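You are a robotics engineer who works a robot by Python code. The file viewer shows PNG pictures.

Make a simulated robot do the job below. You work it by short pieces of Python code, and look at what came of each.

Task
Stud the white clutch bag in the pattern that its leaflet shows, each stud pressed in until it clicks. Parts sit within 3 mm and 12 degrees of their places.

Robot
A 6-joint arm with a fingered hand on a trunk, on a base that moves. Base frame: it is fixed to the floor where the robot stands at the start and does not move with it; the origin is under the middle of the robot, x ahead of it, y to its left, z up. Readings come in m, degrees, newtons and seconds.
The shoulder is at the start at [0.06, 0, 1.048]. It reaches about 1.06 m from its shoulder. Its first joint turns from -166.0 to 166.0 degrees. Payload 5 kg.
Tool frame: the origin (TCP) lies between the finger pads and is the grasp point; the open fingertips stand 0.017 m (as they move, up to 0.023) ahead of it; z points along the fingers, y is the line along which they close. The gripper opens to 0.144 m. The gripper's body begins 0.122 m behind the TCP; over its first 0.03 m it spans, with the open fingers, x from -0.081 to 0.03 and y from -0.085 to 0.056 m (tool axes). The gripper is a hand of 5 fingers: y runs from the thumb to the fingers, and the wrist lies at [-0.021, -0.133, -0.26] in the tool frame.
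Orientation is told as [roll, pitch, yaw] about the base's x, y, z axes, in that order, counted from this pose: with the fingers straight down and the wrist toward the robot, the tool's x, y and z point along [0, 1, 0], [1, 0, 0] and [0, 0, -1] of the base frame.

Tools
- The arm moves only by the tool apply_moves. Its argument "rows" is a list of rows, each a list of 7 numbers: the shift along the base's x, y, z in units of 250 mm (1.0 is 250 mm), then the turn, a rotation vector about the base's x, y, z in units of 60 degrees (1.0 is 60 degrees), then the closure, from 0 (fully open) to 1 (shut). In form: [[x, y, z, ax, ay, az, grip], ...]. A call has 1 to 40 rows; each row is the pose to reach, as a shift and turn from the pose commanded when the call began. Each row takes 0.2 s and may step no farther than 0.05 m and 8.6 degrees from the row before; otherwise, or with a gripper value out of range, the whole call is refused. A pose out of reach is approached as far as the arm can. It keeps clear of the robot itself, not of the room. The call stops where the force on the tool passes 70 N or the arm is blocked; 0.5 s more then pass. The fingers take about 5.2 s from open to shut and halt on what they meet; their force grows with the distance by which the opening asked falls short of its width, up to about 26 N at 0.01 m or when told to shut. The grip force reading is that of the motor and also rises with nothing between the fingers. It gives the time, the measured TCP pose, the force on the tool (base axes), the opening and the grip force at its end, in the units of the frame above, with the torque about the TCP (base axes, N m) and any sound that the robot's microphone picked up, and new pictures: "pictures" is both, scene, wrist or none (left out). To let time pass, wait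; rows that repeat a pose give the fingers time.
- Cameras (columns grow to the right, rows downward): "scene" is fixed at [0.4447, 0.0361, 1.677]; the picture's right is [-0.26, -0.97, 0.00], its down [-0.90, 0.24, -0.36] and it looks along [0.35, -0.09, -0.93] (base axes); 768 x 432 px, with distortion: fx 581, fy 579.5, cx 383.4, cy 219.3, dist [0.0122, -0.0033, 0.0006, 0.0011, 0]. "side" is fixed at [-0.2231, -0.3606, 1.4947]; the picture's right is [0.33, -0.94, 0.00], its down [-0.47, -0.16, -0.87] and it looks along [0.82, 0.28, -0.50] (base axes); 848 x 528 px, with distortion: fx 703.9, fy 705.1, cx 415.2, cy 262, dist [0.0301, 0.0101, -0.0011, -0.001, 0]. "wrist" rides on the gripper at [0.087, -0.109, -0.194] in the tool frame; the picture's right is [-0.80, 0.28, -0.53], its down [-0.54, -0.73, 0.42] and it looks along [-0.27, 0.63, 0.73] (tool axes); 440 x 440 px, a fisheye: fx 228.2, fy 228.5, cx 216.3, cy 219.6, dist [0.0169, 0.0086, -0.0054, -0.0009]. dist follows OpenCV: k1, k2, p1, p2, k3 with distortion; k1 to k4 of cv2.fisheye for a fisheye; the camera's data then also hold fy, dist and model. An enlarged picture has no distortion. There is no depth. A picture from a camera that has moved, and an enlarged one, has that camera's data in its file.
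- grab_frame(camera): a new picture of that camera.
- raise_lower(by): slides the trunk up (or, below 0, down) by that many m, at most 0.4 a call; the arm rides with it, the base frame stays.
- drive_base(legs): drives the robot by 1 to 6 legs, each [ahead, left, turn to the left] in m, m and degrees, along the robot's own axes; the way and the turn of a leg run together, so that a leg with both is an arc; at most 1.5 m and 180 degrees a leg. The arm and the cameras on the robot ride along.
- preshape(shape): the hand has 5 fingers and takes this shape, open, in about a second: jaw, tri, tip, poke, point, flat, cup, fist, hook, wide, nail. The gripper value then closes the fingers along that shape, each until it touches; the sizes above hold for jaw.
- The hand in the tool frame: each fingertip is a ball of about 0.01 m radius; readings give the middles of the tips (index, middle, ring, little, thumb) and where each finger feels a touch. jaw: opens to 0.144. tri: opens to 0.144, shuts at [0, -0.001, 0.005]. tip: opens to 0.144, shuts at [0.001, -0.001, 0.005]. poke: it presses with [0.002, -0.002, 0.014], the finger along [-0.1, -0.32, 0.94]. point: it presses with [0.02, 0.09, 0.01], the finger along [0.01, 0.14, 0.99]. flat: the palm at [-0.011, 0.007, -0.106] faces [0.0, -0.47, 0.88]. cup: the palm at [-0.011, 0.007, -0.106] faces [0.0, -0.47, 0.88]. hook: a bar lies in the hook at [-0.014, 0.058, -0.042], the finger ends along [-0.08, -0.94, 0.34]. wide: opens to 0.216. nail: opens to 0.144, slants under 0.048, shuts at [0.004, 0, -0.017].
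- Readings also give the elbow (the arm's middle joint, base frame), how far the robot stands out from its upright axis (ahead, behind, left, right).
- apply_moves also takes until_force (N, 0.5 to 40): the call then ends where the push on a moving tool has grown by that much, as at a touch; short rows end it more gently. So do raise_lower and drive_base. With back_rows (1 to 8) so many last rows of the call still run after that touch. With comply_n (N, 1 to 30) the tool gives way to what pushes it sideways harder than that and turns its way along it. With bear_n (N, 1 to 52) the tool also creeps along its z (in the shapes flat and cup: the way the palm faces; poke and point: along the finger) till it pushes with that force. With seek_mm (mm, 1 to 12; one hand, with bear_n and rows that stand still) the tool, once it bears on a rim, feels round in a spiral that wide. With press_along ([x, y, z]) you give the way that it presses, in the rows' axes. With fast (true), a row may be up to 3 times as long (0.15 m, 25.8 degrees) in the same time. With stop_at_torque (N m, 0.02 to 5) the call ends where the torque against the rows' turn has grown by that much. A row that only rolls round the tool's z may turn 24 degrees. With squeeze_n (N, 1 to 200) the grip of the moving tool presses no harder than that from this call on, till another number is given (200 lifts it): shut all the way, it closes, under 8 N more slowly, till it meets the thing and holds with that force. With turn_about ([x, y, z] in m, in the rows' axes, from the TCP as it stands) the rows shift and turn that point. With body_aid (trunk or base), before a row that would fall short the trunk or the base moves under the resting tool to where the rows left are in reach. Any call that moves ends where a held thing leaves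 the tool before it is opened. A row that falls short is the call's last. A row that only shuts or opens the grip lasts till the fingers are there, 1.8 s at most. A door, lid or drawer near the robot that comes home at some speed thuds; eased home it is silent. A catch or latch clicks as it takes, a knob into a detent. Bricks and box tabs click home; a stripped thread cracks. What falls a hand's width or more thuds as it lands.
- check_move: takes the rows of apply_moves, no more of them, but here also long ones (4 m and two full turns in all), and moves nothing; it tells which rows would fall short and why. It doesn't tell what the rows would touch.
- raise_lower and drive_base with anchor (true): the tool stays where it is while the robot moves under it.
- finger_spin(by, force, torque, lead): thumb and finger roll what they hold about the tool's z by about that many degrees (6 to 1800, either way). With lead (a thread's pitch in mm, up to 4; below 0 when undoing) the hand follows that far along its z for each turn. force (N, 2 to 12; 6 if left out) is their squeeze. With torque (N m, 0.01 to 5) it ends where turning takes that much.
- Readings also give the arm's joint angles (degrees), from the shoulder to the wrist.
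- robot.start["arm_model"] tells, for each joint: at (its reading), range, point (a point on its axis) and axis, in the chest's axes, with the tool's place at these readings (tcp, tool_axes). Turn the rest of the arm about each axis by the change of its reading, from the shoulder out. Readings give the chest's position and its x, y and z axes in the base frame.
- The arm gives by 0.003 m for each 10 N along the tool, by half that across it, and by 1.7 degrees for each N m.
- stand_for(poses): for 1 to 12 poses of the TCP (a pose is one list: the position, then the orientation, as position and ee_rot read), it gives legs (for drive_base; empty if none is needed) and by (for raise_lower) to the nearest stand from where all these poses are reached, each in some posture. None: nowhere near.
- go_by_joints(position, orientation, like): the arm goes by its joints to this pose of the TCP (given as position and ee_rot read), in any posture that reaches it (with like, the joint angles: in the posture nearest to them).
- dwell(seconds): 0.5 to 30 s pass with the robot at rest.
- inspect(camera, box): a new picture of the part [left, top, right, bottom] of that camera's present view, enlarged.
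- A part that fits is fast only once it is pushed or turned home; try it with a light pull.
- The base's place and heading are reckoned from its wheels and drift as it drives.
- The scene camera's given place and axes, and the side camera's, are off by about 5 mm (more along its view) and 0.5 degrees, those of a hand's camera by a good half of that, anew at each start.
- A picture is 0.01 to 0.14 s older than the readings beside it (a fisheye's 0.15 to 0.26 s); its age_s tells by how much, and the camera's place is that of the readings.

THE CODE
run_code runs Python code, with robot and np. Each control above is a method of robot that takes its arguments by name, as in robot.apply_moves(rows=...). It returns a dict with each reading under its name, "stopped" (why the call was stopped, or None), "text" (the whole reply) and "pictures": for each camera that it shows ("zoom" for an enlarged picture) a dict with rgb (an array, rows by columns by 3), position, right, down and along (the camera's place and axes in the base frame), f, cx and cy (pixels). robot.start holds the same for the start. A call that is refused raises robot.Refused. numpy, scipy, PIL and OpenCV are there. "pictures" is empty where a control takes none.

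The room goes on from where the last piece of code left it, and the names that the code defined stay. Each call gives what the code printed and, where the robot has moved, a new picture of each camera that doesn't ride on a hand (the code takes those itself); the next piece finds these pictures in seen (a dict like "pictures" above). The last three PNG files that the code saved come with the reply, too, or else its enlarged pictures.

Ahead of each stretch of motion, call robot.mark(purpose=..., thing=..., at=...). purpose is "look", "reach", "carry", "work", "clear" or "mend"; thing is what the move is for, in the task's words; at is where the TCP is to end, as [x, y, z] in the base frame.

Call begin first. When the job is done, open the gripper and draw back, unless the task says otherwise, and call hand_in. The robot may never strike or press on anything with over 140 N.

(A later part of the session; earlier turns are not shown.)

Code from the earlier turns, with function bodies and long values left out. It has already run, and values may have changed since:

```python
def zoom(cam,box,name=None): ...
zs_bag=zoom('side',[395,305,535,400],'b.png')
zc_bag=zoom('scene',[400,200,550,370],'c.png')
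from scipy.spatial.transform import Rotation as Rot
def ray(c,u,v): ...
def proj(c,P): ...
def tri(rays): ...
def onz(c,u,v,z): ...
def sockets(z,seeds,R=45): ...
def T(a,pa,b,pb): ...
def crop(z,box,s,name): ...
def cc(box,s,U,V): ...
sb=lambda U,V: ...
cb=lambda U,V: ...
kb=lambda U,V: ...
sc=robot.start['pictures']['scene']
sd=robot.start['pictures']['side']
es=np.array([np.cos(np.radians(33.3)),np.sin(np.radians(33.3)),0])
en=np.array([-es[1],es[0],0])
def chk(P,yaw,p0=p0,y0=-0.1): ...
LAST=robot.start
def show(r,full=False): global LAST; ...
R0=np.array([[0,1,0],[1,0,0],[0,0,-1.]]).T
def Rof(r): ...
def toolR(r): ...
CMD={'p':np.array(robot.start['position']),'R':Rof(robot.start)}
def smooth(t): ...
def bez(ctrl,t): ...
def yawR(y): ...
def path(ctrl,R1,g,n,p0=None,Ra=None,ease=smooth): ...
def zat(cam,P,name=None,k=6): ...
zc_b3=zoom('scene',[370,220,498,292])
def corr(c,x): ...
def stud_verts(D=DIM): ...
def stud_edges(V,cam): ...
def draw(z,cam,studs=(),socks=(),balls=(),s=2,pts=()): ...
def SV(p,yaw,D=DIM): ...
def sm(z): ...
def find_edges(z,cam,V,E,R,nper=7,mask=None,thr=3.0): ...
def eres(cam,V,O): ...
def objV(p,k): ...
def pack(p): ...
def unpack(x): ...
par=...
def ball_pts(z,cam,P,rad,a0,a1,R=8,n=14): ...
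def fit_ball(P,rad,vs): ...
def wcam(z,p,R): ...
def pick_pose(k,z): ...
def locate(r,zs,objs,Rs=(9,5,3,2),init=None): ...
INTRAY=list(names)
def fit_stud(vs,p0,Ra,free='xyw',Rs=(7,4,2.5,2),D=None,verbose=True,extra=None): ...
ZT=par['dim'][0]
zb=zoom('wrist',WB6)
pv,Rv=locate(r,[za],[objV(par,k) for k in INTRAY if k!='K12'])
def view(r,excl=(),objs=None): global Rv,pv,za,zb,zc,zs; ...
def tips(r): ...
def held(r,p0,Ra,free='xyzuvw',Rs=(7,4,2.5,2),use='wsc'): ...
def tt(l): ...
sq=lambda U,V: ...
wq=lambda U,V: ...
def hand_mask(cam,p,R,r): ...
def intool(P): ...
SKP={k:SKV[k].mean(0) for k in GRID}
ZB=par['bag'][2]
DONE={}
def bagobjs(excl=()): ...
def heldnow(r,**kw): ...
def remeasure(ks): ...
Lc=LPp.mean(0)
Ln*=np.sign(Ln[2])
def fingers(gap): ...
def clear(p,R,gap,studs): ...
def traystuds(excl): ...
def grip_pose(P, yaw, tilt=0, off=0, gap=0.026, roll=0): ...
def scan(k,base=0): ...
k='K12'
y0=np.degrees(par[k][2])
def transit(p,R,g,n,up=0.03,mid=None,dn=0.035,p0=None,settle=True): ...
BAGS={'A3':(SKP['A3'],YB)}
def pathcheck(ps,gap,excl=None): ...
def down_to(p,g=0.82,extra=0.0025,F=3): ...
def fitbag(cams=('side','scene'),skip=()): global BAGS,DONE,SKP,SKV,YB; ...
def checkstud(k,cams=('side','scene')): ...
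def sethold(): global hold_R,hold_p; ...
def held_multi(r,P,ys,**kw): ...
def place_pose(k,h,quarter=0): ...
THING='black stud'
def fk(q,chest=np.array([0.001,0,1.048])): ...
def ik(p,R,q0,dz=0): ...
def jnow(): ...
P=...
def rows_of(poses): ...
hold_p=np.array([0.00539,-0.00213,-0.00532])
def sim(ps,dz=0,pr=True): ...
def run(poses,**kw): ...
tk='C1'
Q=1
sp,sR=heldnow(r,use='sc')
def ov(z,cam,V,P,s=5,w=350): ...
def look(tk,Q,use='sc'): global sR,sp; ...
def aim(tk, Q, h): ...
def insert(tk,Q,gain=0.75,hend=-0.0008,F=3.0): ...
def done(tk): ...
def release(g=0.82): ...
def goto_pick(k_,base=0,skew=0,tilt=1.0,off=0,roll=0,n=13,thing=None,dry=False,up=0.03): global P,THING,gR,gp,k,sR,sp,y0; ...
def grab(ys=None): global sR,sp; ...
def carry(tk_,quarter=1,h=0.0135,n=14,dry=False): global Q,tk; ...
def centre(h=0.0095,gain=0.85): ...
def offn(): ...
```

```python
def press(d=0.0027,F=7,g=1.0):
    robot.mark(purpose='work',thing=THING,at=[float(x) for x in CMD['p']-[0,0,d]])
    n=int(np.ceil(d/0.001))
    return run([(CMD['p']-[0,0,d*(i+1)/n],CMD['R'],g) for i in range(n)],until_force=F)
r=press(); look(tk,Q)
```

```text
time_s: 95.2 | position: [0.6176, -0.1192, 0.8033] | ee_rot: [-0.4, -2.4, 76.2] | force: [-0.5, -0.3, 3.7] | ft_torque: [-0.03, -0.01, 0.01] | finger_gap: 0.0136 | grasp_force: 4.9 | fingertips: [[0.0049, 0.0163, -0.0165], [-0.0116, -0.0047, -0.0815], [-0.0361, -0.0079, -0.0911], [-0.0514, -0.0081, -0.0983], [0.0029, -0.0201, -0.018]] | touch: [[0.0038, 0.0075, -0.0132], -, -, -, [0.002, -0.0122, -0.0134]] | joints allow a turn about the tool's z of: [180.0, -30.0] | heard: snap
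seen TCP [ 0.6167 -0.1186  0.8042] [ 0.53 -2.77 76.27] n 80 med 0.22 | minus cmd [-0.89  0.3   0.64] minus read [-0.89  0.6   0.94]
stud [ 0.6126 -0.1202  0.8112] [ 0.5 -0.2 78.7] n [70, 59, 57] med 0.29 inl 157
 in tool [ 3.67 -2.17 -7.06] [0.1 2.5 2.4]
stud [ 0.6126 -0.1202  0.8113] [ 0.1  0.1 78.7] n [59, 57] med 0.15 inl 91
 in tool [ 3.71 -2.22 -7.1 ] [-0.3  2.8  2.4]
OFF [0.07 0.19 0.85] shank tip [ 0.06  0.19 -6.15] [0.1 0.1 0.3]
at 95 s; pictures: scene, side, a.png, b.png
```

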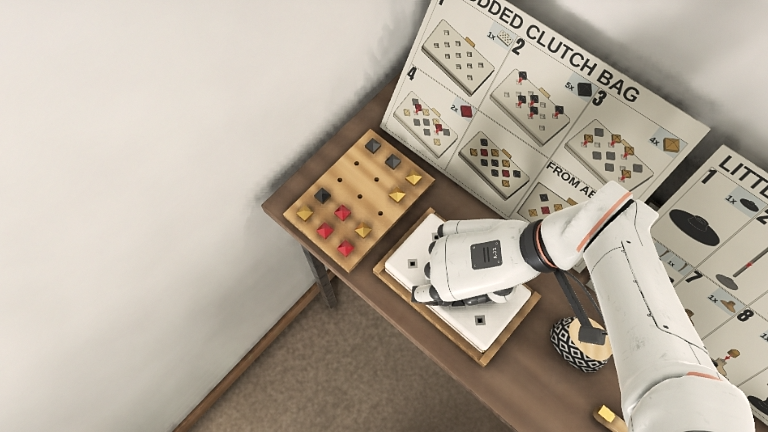

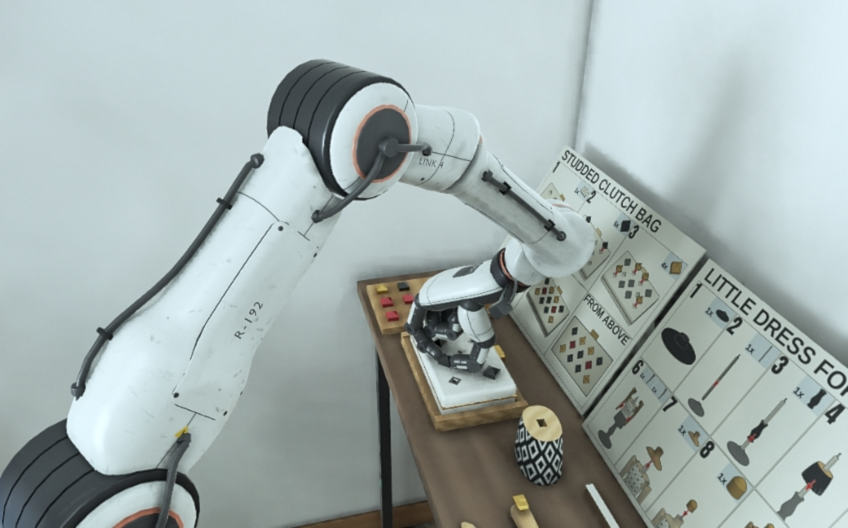

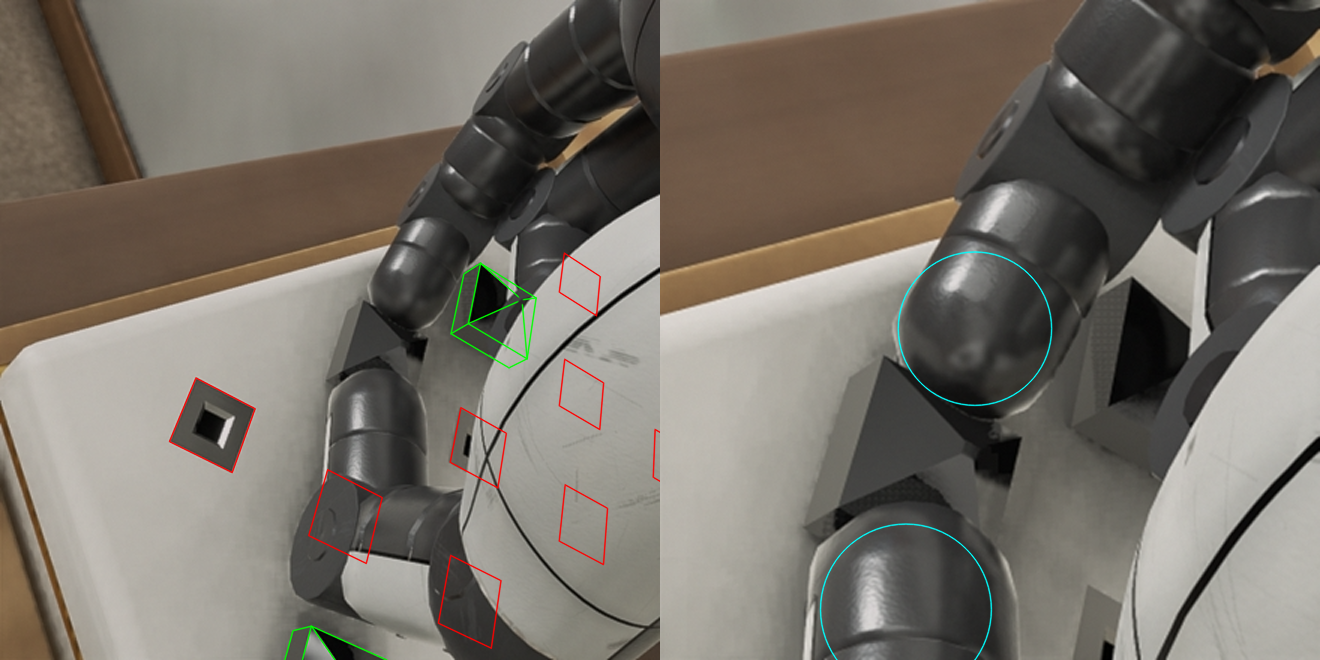

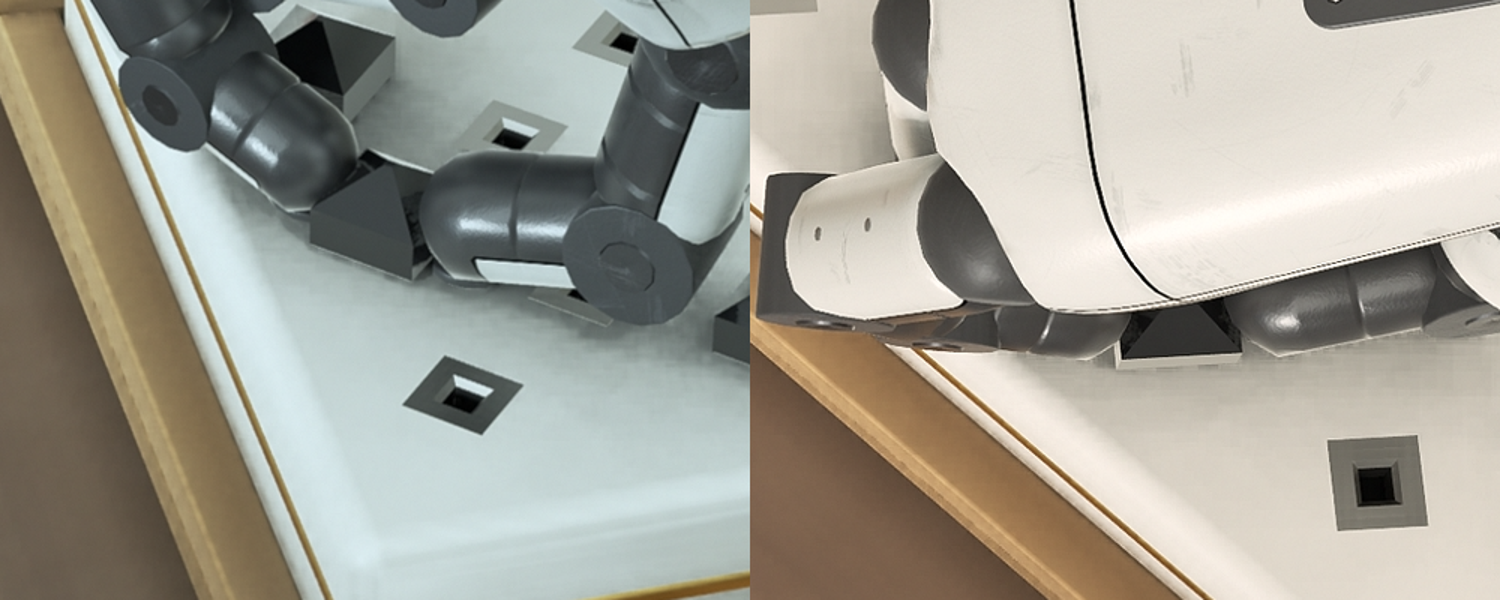

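```python
done('C2')
EXTRA=np.array([[-0.076,0.003,-0.061,0.002],[-0.076,0.013,-0.072,0.002],[-0.07,0.022,-0.11,0.013],[-0.04,0.015,-0.055,0.014],[-0.013,0.026,-0.041,0.014],[-0.058,-0.03,-0.088,0.014],[0.0,0.045,-0.095,0.014]])
def env(p,R,gap):
    F=np.vstack([fingers(gap)+[0,0,0,0.0012],EXTRA]); W=p+(R.as_matrix()@R0@F[:,:3].T).T; L=W-SKP['B1']
    bag=(np.linalg.norm(np.maximum(np.c_[abs(L@es)-0.102,abs(L@en)-0.062,L[:,2]],0),axis=1)-F[:,3]).min()
    frame=(np.linalg.norm(np.maximum(np.c_[abs(L@es)-0.117,abs(L@en)-0.076,W[:,2]-0.79],0),axis=1)-F[:,3]).min()
    cam=p+R.as_matrix()@R0@[0.087,-0.109,-0.194]
    return dict(leaf=((W-Lc)@Ln-F[:,3]).min(),bag=min(bag,frame),wall=0.812-max(cam@es+0.02,(W@es+F[:,3]).max()))
def scan2(k,yaws,gap=0.029,excl=()):
    P=np.array([*par[k][:2],ZT]); S={a:b for a,b in traystuds(k).items() if a not in excl}
    for y in yaws:
        row=[]
        for off in (-0.003,0,0.003):
            p,R=grip_pose(P,y,1,off); row.append(round(1000*min(min(clear(p,R,g,S).values()) for g in (gap,0.017)),1))
        p,R=grip_pose(P,y,1,0); q,e=ik(p,R,np.array([10,50,70,30 if y>-10 else -30,45,-y-20.]))
        print(k,y,[float(x) for x in row],{a:round(b*1000) for a,b in env(p,R,gap).items()},q.round(),round(e,4))
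scan2('K14',(-57,-47,-37,-30,-5,0,5,10))
scan2('K04',(-47,-37,-30,-5,0,5,10))
scan2('K04',(10,20,28),excl=('K14',))
scan2('K01',(0,5,10,50,55,60,65))
scan2('G00',(-30,0,5,50,55,60))
scan2('G23',(20,33,45)); scan2('G21',(5,10,15,55,60)); scan2('G24',(10,20,33),excl=('K14','G23'))
# frame top corner
print(T(corr(zc_bag,par['scene']),(270,17),corr(zs_bag,par['side']),(507,88)), T(corr(zc_b3,par['scene']),(16,302),corr(zs_bag,par['side']),(69,152)))
```

```text
K14 -57 [19.8, 22.6, 23.6] {'leaf': 0, 'bag': 46, 'wall': 25} [ -1.  64.  52. -58.  59.  66.] 0.0
K14 -47 [11.4, 14.0, 16.6] {'leaf': 0, 'bag': 53, 'wall': 45} [  1.  61.  58. -55.  48.  61.] 0.0
K14 -37 [4.3, 6.2, 8.3] {'leaf': 1, 'bag': 54, 'wall': 68} [  3.  58.  63. -50.  38.  54.] 0.0
K14 -30 [0.6, 2.3, 3.9] {'leaf': 2, 'bag': 55, 'wall': 84} [  4.  57.  65. -44.  32.  45.] 0.0
K14 -5 [0.1, -1.4, -2.8] {'leaf': 12, 'bag': 38, 'wall': 76} [  9.  57.  65.   1.  24. -15.] 0.0
K14 0 [-1.7, 0.7, -0.3] {'leaf': 11, 'bag': 35, 'wall': 73} [ 10.  57.  64.  10.  25. -29.] 0.0
K14 5 [-3.6, -1.8, -1.3] {'leaf': 8, 'bag': 33, 'wall': 70} [ 11.  58.  62.  17.  28. -42.] 0.0
K14 10 [-5.1, -3.7, -3.2] {'leaf': 6, 'bag': 31, 'wall': 68} [ 12.  59.  60.  21.  32. -52.] 0.0
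K04 -47 [20.0, 22.9, 25.9] {'leaf': -2, 'bag': 82, 'wall': -1} [ -1.  70.  40. -53.  57.  53.] 0.0
K04 -37 [16.2, 19.1, 22.1] {'leaf': 0, 'bag': 87, 'wall': 21} [  0.  66.  47. -47.  46.  47.] 0.0
K04 -30 [13.1, 16.0, 19.0] {'leaf': 1, 'bag': 88, 'wall': 38} [  2.  65.  50. -41.  40.  39.] 0.0
K04 -5 [0.6, 3.3, 6.0] {'leaf': 11, 'bag': 83, 'wall': 30} [  6.  64.  52.  -6.  30. -11.] 0.0
K04 0 [-1.7, 0.6, 3.2] {'leaf': 10, 'bag': 81, 'wall': 27} [  7.  65.  51.   2.  32. -23.] 0.0
K04 5 [-3.6, -1.8, 0.5] {'leaf': 7, 'bag': 79, 'wall': 24} [  8.  66.  49.   8.  34. -34.] 0.0
K04 10 [-5.0, -3.7, -2.0] {'leaf': 5, 'bag': 77, 'wall': 22} [  9.  67.  46.  12.  38. -44.] 0.0
K04 10 [18.6, 20.3, 22.2] {'leaf': 5, 'bag': 77, 'wall': 22} [  9.  67.  46.  12.  38. -44.] 0.0
K04 20 [16.5, 17.1, 17.7] {'leaf': 1, 'bag': 75, 'wall': 19} [ 11.  71.  38.  17.  47. -60.] 0.0
K04 28 [16.3, 16.5, 16.8] {'leaf': -1, 'bag': 76, 'wall': 17} [ 12.  77.  27.  16.  58. -70.] 0.0
K01 0 [-1.7, 0.7, -0.3] {'leaf': 119, 'bag': 80, 'wall': 27} [-1. 51. 77. -7. 17. -1.] 0.0
K01 5 [-3.6, -1.8, 0.5] {'leaf': 116, 'bag': 78, 'wall': 24} [ -0.  51.  76.   7.  18. -19.] 0.0
K01 10 [-5.0, -3.7, -1.9] {'leaf': 113, 'bag': 77, 'wall': 22} [  1.  52.  75.  18.  20. -36.] 0.0
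K01 50 [-2.4, -4.0, -5.1] {'leaf': 111, 'bag': 78, 'wall': 19} [  7.  64.  52.  27.  58. -96.] 0.0
K01 55 [-0.2, -2.3, -3.9] {'leaf': 113, 'bag': 80, 'wall': 20} [   7.   67.   47.   24.   64. -101.] 0.0
K01 60 [2.4, -0.1, -2.3] {'leaf': 115, 'bag': 82, 'wall': 19} [   7.   70.   40.   21.   71. -105.] 0.0
K01 65 [5.1, 2.4, -0.2] {'leaf': 118, 'bag': 85, 'wall': 14} [   7.   75.   32.   18.   78. -109.] 0.0
G00 -30 [-5.0, -3.2, -0.8] {'leaf': 146, 'bag': 82, 'wall': 39} [-11.  50.  78. -60.  37.  70.] 0.0
G00 0 [-1.8, 0.6, 3.2] {'leaf': 155, 'bag': 84, 'wall': 27} [ -4.  48.  82. -16.  15.  12.] 0.0
G00 5 [-3.6, -1.8, 0.5] {'leaf': 152, 'bag': 80, 'wall': 25} [ -3.  48.  82.   1.  14. -10.] 0.0
G00 50 [-2.4, -4.0, -5.1] {'leaf': 147, 'bag': 78, 'wall': 19} [  4.  58.  62.  32.  52. -97.] 0.0
G00 55 [-0.2, -2.3, -3.9] {'leaf': 149, 'bag': 80, 'wall': 20} [   4.   60.   58.   29.   57. -101.] 0.0
G00 60 [-1.8, -0.2, -2.4] {'leaf': 152, 'bag': 82, 'wall': 19} [   5.   63.   54.   26.   63. -105.] 0.0
G23 20 [8.3, 10.8, 13.4] {'leaf': 40, 'bag': -9, 'wall': 111} [ 14.  51.  75.  38.  33. -79.] 0.0
G23 33 [17.9, 20.7, 23.6] {'leaf': 38, 'bag': -9, 'wall': 109} [ 15.  55.  68.  35.  46. -93.] 0.0
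G23 45 [15.5, 18.4, 21.4] {'leaf': 39, 'bag': -8, 'wall': 110} [  16.   60.   59.   29.   59. -103.] 0.0
G21 5 [3.8, 1.1, -1.3] {'leaf': 118, 'bag': -8, 'wall': 117} [  5.  41.  95.  38.  11. -51.] 0.0
G21 10 [1.1, -1.3, -3.2] {'leaf': 116, 'bag': -8, 'wall': 114} [  6.  41.  94.  47.  15. -66.] 0.0
G21 15 [-1.4, -3.3, -4.3] {'leaf': 114, 'bag': -9, 'wall': 113} [  7.  42.  92.  50.  19. -76.] 0.0
G21 55 [-4.6, -3.4, -1.5] {'leaf': 115, 'bag': -8, 'wall': 113} [  12.   53.   72.   33.   58. -113.] 0.0
G21 60 [-3.4, -1.5, 1.0] {'leaf': 118, 'bag': -7, 'wall': 111} [  12.   55.   68.   29.   63. -117.] 0.0
G24 10 [34.3, 32.3, 30.5] {'leaf': 7, 'bag': -8, 'wall': 114} [ 14.  54.  71.  30.  29. -62.] 0.0
G24 20 [29.0, 27.9, 27.1] {'leaf': 3, 'bag': -2, 'wall': 111} [ 16.  56.  66.  32.  38. -77.] 0.0
G24 33 [25.9, 25.9, 25.8] {'leaf': 1, 'bag': 10, 'wall': 109} [ 18.  61.  57.  29.  52. -91.] 0.0
(array([ 0.7808, -0.1311,  0.7812]), np.float64(0.0002)) (array([ 0.6999, -0.0121,  0.7828]), np.float64(0.0016))
at 95 s; pictures: none, as the robot has not moved
```

```python
def env(p,R,gap):
    F=np.vstack([fingers(gap)+[0,0,0,0.0012],EXTRA]); W=p+(R.as_matrix()@R0@F[:,:3].T).T; L=W-SKP['B1']
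    bag=(np.linalg.norm(np.maximum(np.c_[abs(L@es)-0.101,abs(L@en)-0.061,L[:,2]],0),axis=1)-F[:,3]).min()
    frame=(np.linalg.norm(np.maximum(np.c_[abs(L@es)-0.114,abs(L@en)-0.074,W[:,2]-0.7825],0),axis=1)-F[:,3]).min()
    cam=p+R.as_matrix()@R0@[0.087,-0.109,-0.194]
    return {a:round(b*1000) for a,b in dict(leaf=((W-Lc)@Ln-F[:,3]).min(),bag=bag,frame=frame,wall=0.812-max(cam@es+0.02,(W@es+F[:,3]).max()),camleaf=(cam-Lc)@Ln-0.025).items()}
k='K14'; P=np.array([*par[k][:2],ZT]); y0=np.degrees(par[k][2])-90
gp,gR=grip_pose(P,y0+8,2.5,0); gp=gp+0.0007*en
print(env(gp,gR,0.026))
release()
top=gp+[0,0,0.115]; a=CMD['p']; n=22
ps=path([a+[0,0,0.04],a+[0,0,0.085],(a+top)/2+[0,0,0.05],top+[0,0,0.01],top],gR,0.82,n)
dv=(gR*CMD['R'].inv()).as_rotvec()
ease2=lambda t:0.55*smooth(t)+0.45*t
ps=[(x[0],Rot.from_rotvec(dv*ease2(np.clip((i+1-3)/(n-3),0,1)))*CMD['R'],0.82) for i,x in enumerate(ps)]
c=pathcheck(ps,0.026); o=sim(ps); print([env(x[0],x[1],0.026) for x in ps[-3:]])
```

```text
{'leaf': 2, 'bag': 53, 'frame': 59, 'wall': 42, 'camleaf': 218}
time_s: 96.7 | position: [0.6177, -0.1188, 0.8029] | ee_rot: [-0.3, -2.2, 76.2] | force: [0.3, 0.2, 1.3] | mean force: [-0.26, 0.27, 1.84] | ft_torque: [-0.09, 0.02, -0.02] | finger_gap: 0.0287 | grasp_force: 0.0 | fingertips: [[0.0033, 0.0239, -0.0167], [-0.0124, -0.0053, -0.0681], [-0.0349, -0.0107, -0.0791], [-0.0519, -0.0122, -0.0909], [0.0029, -0.0277, -0.0172]] | touch: [-, -, -, -, [-0.001, -0.0653, -0.0164]] | joints allow a turn about the tool's z of: [180.0, -30.0]
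clear [0, 2, 5, 9, 15, 21, 28, 36, 47, 59, 65, 78, 82, 84, 90, 89, 79, 71, 66, 64, 62, 62] step 0.03
[[  26.   41.   89.   20.   79. -148.    0.  204.]
 [  26.   41.   89.   19.   80. -147.    0.  206.]
 [  26.   40.   88.   19.   80. -147.    0.  208.]
 [  26.   38.   90.   21.   78. -144.    0.  217.]
 [  26.   36.   92.   24.   75. -141.    0.  228.]
 [  26.   34.   95.   27.   71. -136.    0.  240.]
 [  26.   32.   97.   30.   67. -131.    0.  254.]
 [  25.   30.   98.   34.   62. -124.    0.  267.]
 [  24.   29.   99.   37.   56. -116.    0.  279.]
 [  23.   28.   98.   39.   49. -106.    0.  291.]
 [  20.   28.   97.   40.   42.  -95.    0.  300.]
 [  18.   29.   95.   37.   36.  -80.    0.  308.]
 [  15.   31.   91.   30.   30.  -62.    0.  314.]
 [  12.   34.   87.   17.   26.  -39.    0.  319.]
 [  10.   37.   82.   -2.   25.  -13.    0.  324.]
 [   7.   40.   77.  -18.   28.    9.    0.  328.]
 [   5.   43.   72.  -31.   33.   25.    0.  332.]
 [   4.   45.   68.  -39.   39.   35.    0.  336.]
 [   3.   48.   65.  -45.   44.   43.    0.  340.]
 [   1.   49.   62.  -49.   49.   48.    0.  343.]
 [   1.   51.   59.  -52.   54.   51.    0.  346.]
 [   0.   52.   57.  -54.   58.   53.    0.  348.]]
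[{'leaf': 62, 'bag': 123, 'frame': 138, 'wall': 62, 'camleaf': 285}, {'leaf': 61, 'bag': 126, 'frame': 140, 'wall': 50, 'camleaf': 280}, {'leaf': 61, 'bag': 128, 'frame': 140, 'wall': 42, 'camleaf': 277}]
at 97 s; pictures: scene, side
```

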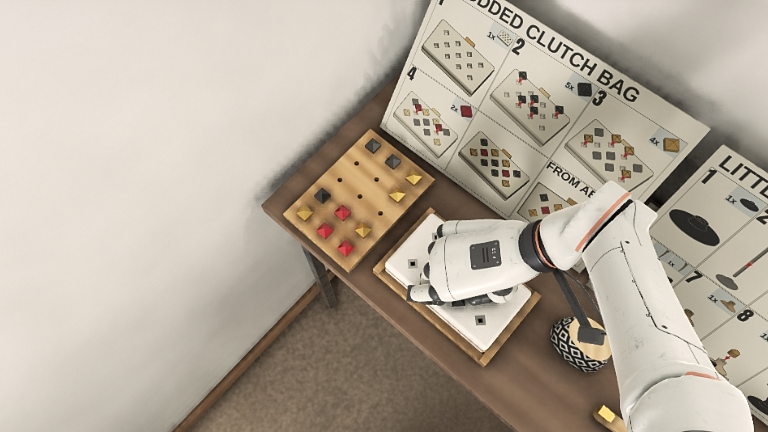

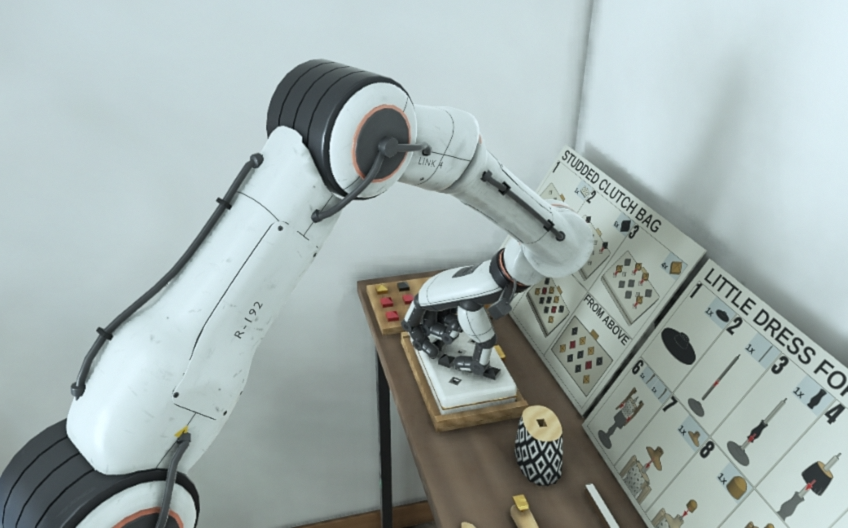

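```python
robot.mark(purpose='reach',thing='black stud',at=[float(x) for x in gp])
r=run(ps)
z_before=r['position'][2]
r=show(robot.raise_lower(by=-0.095))
CMD['p']=CMD['p']-[0,0,0.095]
print(z_before,r['position'],CMD['p'].round(4),r['chest position'],r['joint angles'])
sc2=robot.grab_frame(camera='scene')['pictures']['scene']; sd2=robot.grab_frame(camera='side')['pictures']['side']
print(sc2['position'],sc['position'],sd2['position'],sd['position']); sc,sd=sc2,sd2
view(r); sp,sR=held(r,P,yawR(y0),'xyw'); print('want-seen',((gp-pv)*1000).round(1))
```

```text
time_s: 101.8 | position: [0.8765, -0.0943, 0.8823] | ee_rot: [0.0, -2.5, -48.5] | force: [-0.1, -0.7, 0.6] | ft_torque: [0.02, 0.01, 0.02] | finger_gap: 0.0277 | grasp_force: 0.0 | fingertips: [[0.0033, 0.0239, -0.0167], [-0.0133, -0.0049, -0.0678], [-0.0352, -0.0097, -0.0787], [-0.052, -0.0122, -0.0874], [0.0026, -0.0231, -0.0182]] | joints allow a turn about the tool's z of: [30.0, -90.0]
time_s: 103.5 | position: [0.8761, -0.0956, 0.7893] | ee_rot: [-0.2, -2.5, -48.3] | force: [-0.1, 0.2, 0.3] | ft_torque: [-0.02, 0.01, -0.03] | finger_gap: 0.0277 | grasp_force: 0.2 | fingertips: [[0.0033, 0.0239, -0.0167], [-0.0133, -0.0049, -0.0678], [-0.0352, -0.0097, -0.0787], [-0.052, -0.0122, -0.0874], [0.0026, -0.0231, -0.0182]]
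0.8823 [0.8761, -0.0956, 0.7893] [ 0.8767 -0.0959  0.7881] [0.0014, -0.0002, 0.9529] [0.1, 51.7, 0.0, 57.3, -54.1, 57.5, 53.2]
[0.4447 0.0361 1.677 ] [0.4447 0.0361 1.677 ] [-0.2231 -0.3606  1.4947] [-0.2231 -0.3606  1.4947]
seen TCP [ 0.8766 -0.0946  0.7882] [ -0.04  -2.18 -48.41] n 104 med 0.1 | minus cmd [-0.07  1.36  0.17] minus read [ 0.52  1.01 -1.05]
stud [ 0.8784 -0.0935  0.7745] [  0.    0.  -56.5] n [73, 80, 36] med 0.2 inl 154
 in tool [ 2.07 -0.18 13.76] [-0.3  2.2 -8.1]
want-seen [  0.1  -1.4 -20.2]
at 104 s; pictures: scene, side, a.png, b.png
```

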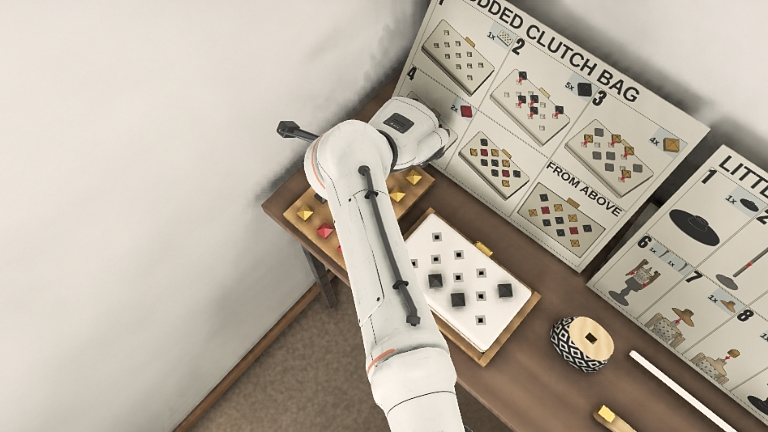

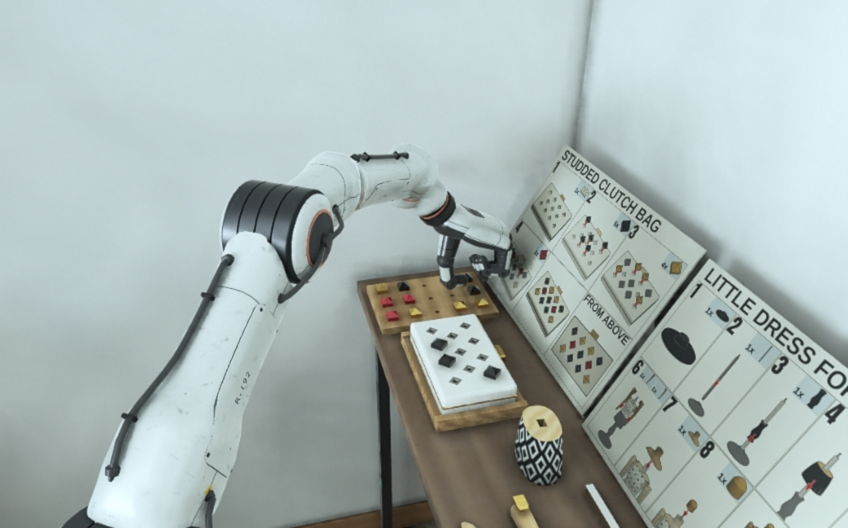

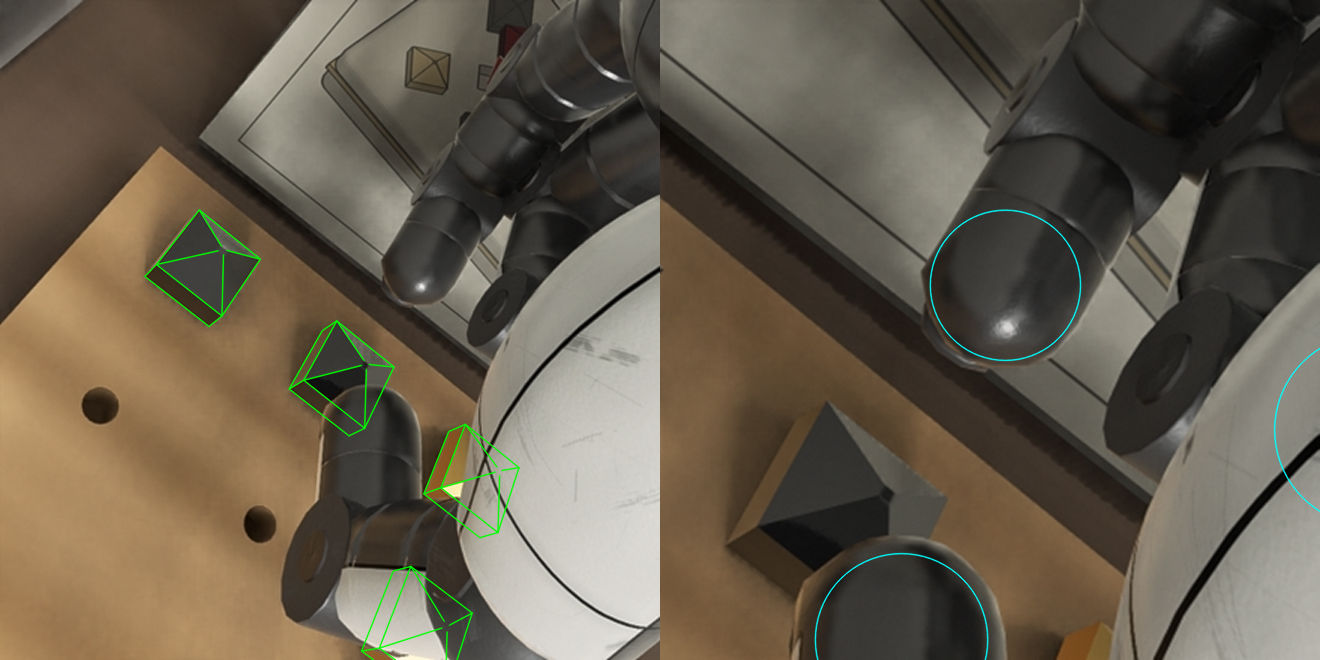

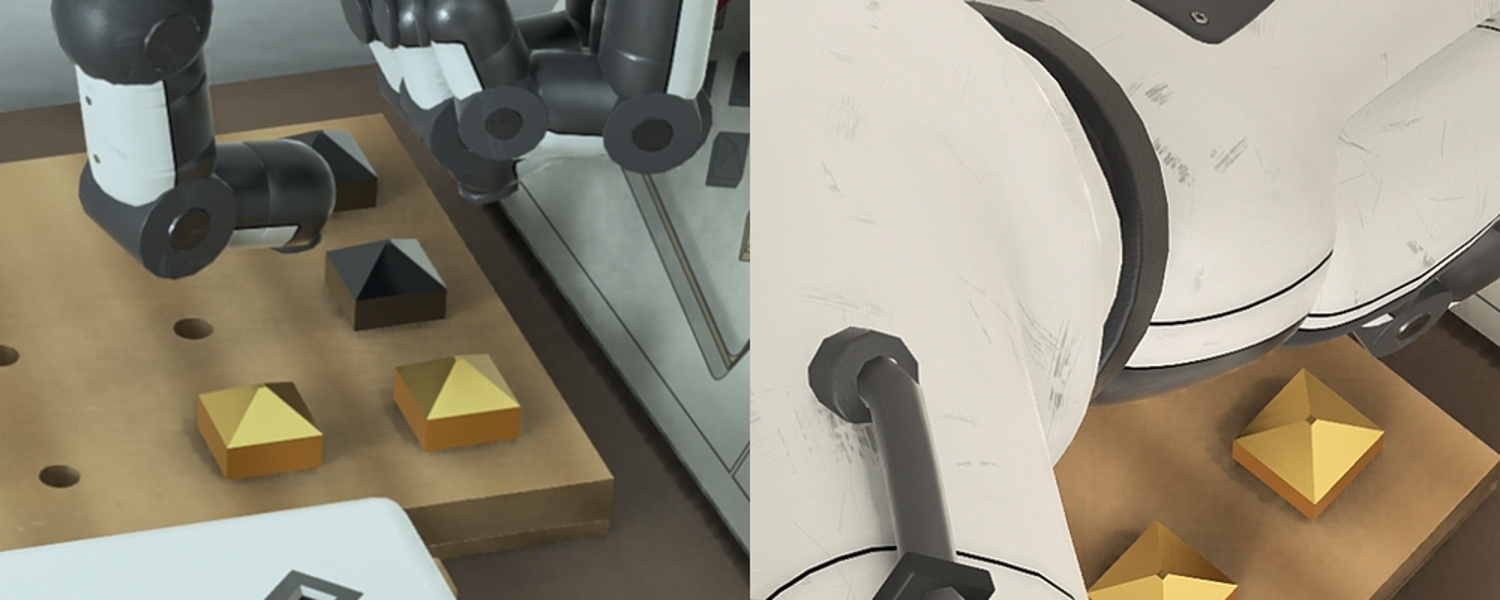

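```python
fitbag()
for t_ in DONE: checkstud(t_)
def held_multi(r,P,ys,use='wsc',**kw):
    vs=[(z,cam,hand_mask(cam,pv,Rv,r)) for n_,z,cam in [('w',zb,wcam(zb,pv,Rv)),('s',zs,corr(zs,par['side'])),('c',zc,corr(zc,par['scene']))] if n_ in use]
    best=max((fit_stud(vs,P,yawR(y),'xyw',verbose=False) for y in ys),key=lambda o:o[2])
    return held(r,best[0],best[1],Rs=(4,2.5,2),use=use,**kw)
def down_to(p,g=0.82,extra=0.0025,F=3,gain=0.7):
    d=(p-pv); q=CMD['p']+[gain*d[0],gain*d[1],0]; H=-d[2]
    dzs=[x for x in (H-0.015,H-0.010,H-0.0055,H-0.0028,H-0.001) if x>0.001]+list(np.arange(H+0.0002,H+extra+1e-4,0.001))
    return run([(q-[0,0,dz],CMD['R'],g) for dz in dzs],until_force=F)
def grab(ys=None,use='wsc'):
    global sp,sR
    r=down_to(gp)
    assert abs(r['position'][2]-gp[2]-0.0007)<0.0022,'stopped high'
    r=run([(CMD['p'],CMD['R'],1.0)],squeeze_n=5,bear_n=3)
    view(r,(k,))
    sp,sR=held_multi(r,P,ys or (y0-3,y0,y0+3),use=use); sethold()
    return r
r=grab(ys=(y0,y0+4,y0+8),use='ws')
```

```text
bag moved [-0.11 -0.55] 0.17 n 714 med 0.09
A3 off mm [-0.03  0.    0.47] [-0.3  0.2 -0.2] 164
C1 off mm [-0.04  0.01  0.56] [-0.2  0.2  1.2] 170
C2 off mm [-0.02 -0.04  0.58] [-0.3  0.2 -0. ] 168
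time_s: 105.7 | position: [0.8749, -0.0949, 0.767] | ee_rot: [-0.2, -2.3, -48.3] | force: [-0.8, -0.8, -0.2] | ft_torque: [0.0, -0.01, 0.03] | finger_gap: 0.0251 | grasp_force: 4.7 | fingertips: [[0.0037, 0.0202, -0.0181], [-0.0131, -0.0052, -0.0711], [-0.0353, -0.0106, -0.0824], [-0.051, -0.0108, -0.0906], [0.0029, -0.0215, -0.0185]] | joints allow a turn about the tool's z of: [30.0, -40.0] | stopped in row 8: the force on the tool changed by as much as was asked; the commanded pose now lies on the row's line, as far along as the tool got
time_s: 107.4 | position: [0.8748, -0.0952, 0.7669] | ee_rot: [0.0, -2.6, -48.3] | force: [0.1, 0.5, 3.9] | ft_torque: [0.04, 0.02, 0.0] | finger_gap: 0.0158 | grasp_force: 5.0 | fingertips: [[0.0038, 0.0168, -0.0161], [-0.0118, -0.0046, -0.0802], [-0.0349, -0.0086, -0.0896], [-0.0521, -0.0082, -0.0978], [0.0028, -0.0187, -0.0182]] | touch: [[0.006, 0.0101, -0.0135], -, -, -, [0.0, -0.0113, -0.0106]] | joints allow a turn about the tool's z of: [30.0, -40.0]
seen TCP [ 0.8757 -0.0945  0.7676] [  0.09  -2.23 -48.35] n 64 med 0.14 | minus cmd [0.87 0.68 0.74] minus read [0.87 0.68 0.74]
stud [ 0.8774 -0.0925  0.7746] [ -0.2  -0.6 -51.4] n [68, 52] med 0.11 inl 113
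 in tool [ 2.68 -0.09 -6.97] [-0.4  1.7 -3. ]
at 107 s; pictures: scene, side, a.png, b.png
```

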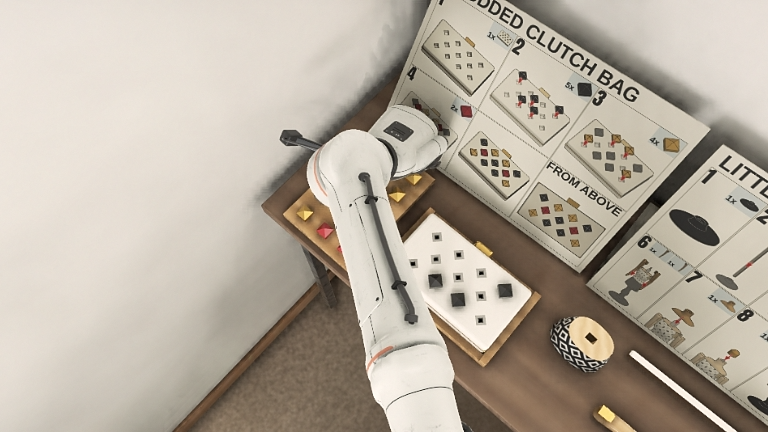

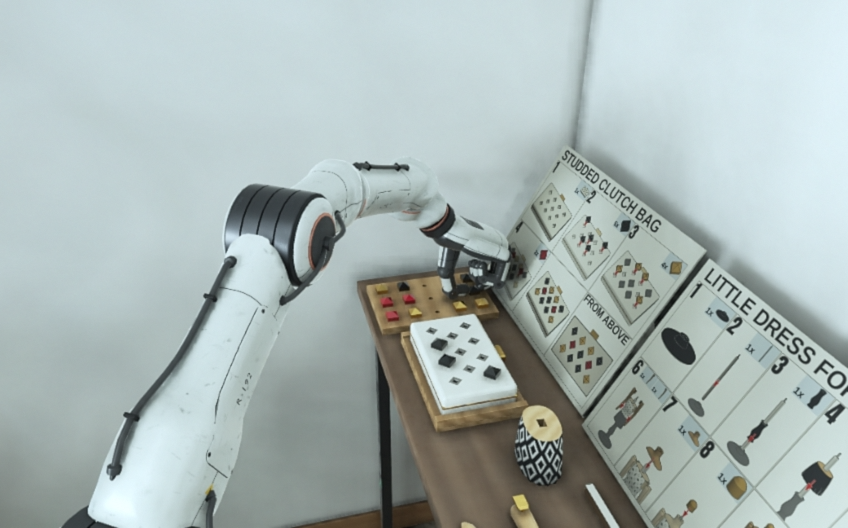

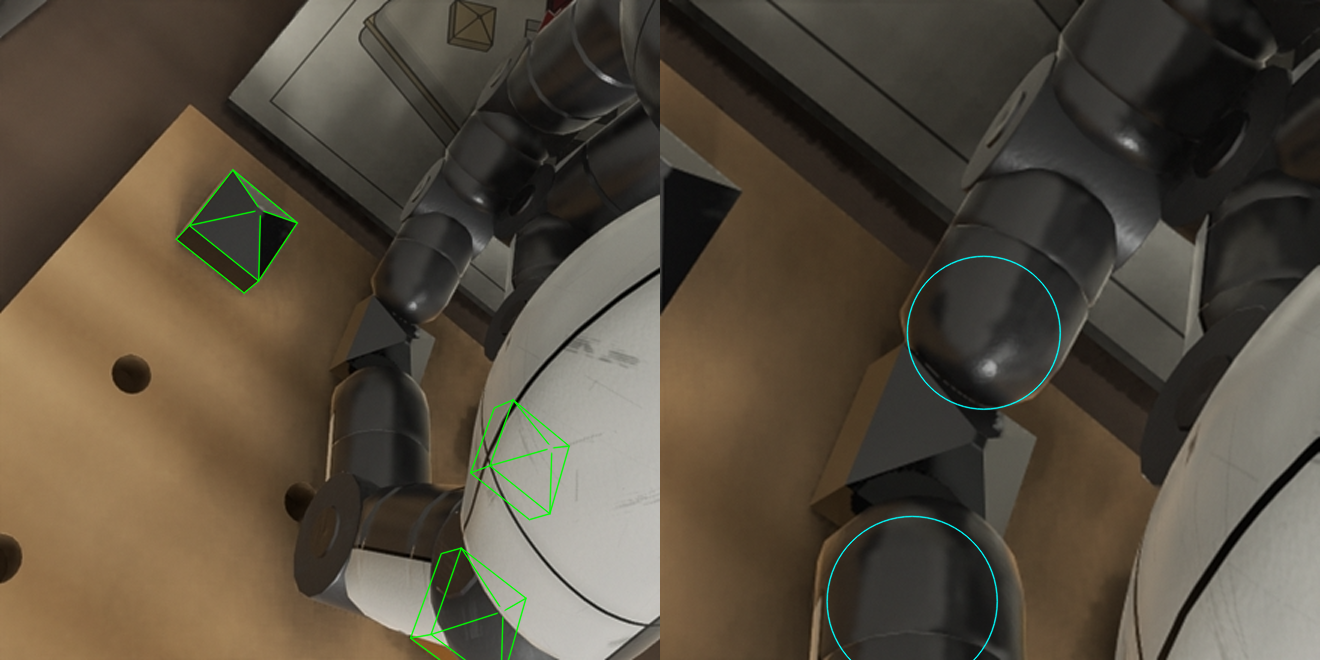

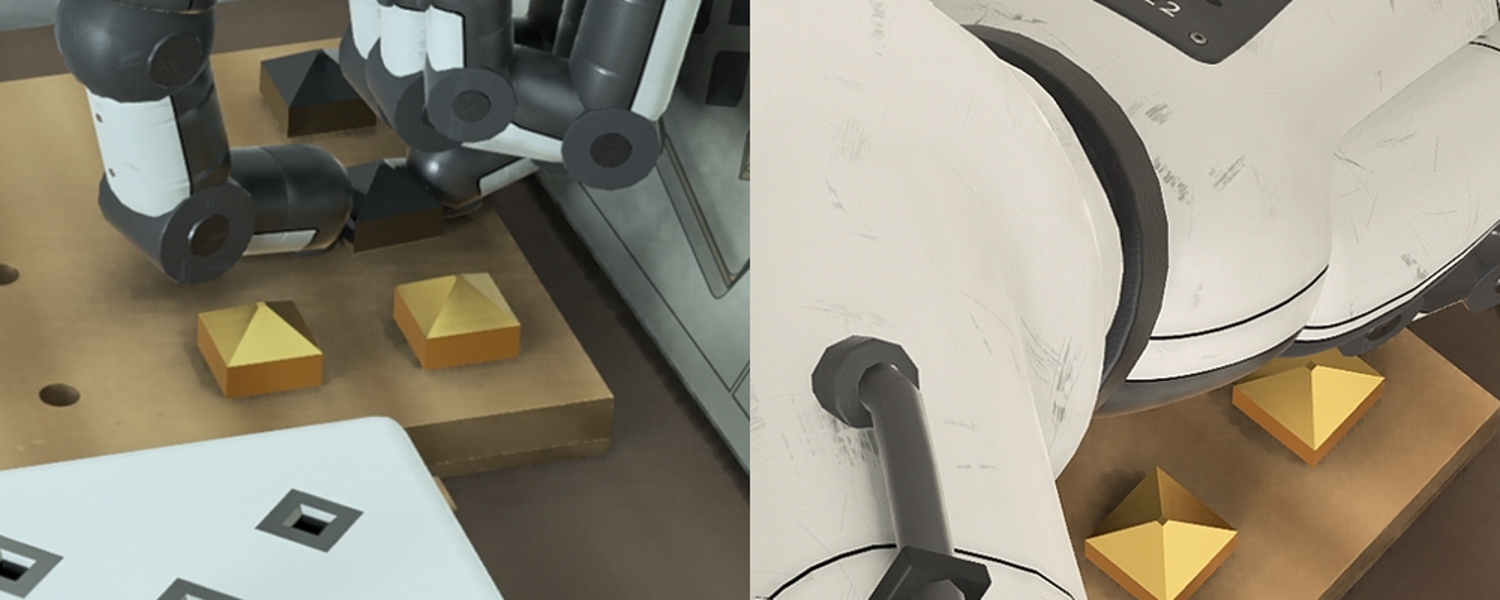

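```python
r=carry('A0',0,n=11)
p,R=place_pose(tk,0.0005,Q); print({a:round(b*1000,1) for a,b in clear(p,R,0.017,BAGS).items()},{a:round(b*1000,1) for a,b in clear(p,R,0.028,BAGS).items()})
```

```text
clear [10, 15, 26, 43, 59, 52, 45, 33, 22, 16, 14, 14, 14] step 0.041
[  0.  21.  58. -55.  21. -20.   0. 341.] [ 14.  53. 102.   6.  57.  55.   0. 394.]
shank over set studs []
time_s: 110.1 | position: [0.719, -0.1249, 0.8181] | ee_rot: [0.3, -1.7, -8.6] | force: [-0.4, -0.4, 0.5] | ft_torque: [0.0, 0.01, 0.03] | finger_gap: 0.0147 | grasp_force: 4.9 | fingertips: [[0.0038, 0.0168, -0.0161], [-0.012, -0.0038, -0.0812], [-0.0361, -0.0071, -0.0918], [-0.0521, -0.0082, -0.0978], [0.0038, -0.0192, -0.0182]] | touch: [[0.0012, 0.0088, -0.0092], -, -, -, [0.0006, -0.0114, -0.0082]] | joints allow a turn about the tool's z of: [0.0, 0.0]
seen TCP [ 0.7182 -0.1248  0.8172] [ 0.04 -1.73 -8.73] n 91 med 0.09 | minus cmd [ 0.5  -0.79 -0.59] minus read [-0.8   0.15 -0.93]
stud [ 0.7199 -0.1224  0.8225] [ -0.2  -6.2 -13.4] n [36, 36, 17] med 0.47 inl 50
 in tool [ 2.61  1.43 -5.29] [-0.3 -4.5 -4.7]
stud [ 0.7206 -0.1215  0.8216] [  1.3  -3.2 -11.3] n [43, 18] med 0.7 inl 26
 in tool [ 3.57  1.99 -4.34] [ 1.1 -1.5 -2.6]
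OFF [ 2.6  -0.75 11.16] shank tip [ 3.01 -0.67  4.18] [ 1.3 -3.2  0.1]
{'A3': np.float64(72.8), 'C1': np.float64(10.2), 'C2': np.float64(33.4)} {'A3': np.float64(70.7), 'C1': np.float64(8.6), 'C2': np.float64(28.5)}
at 110 s; pictures: scene, side, a.png, b.png
```

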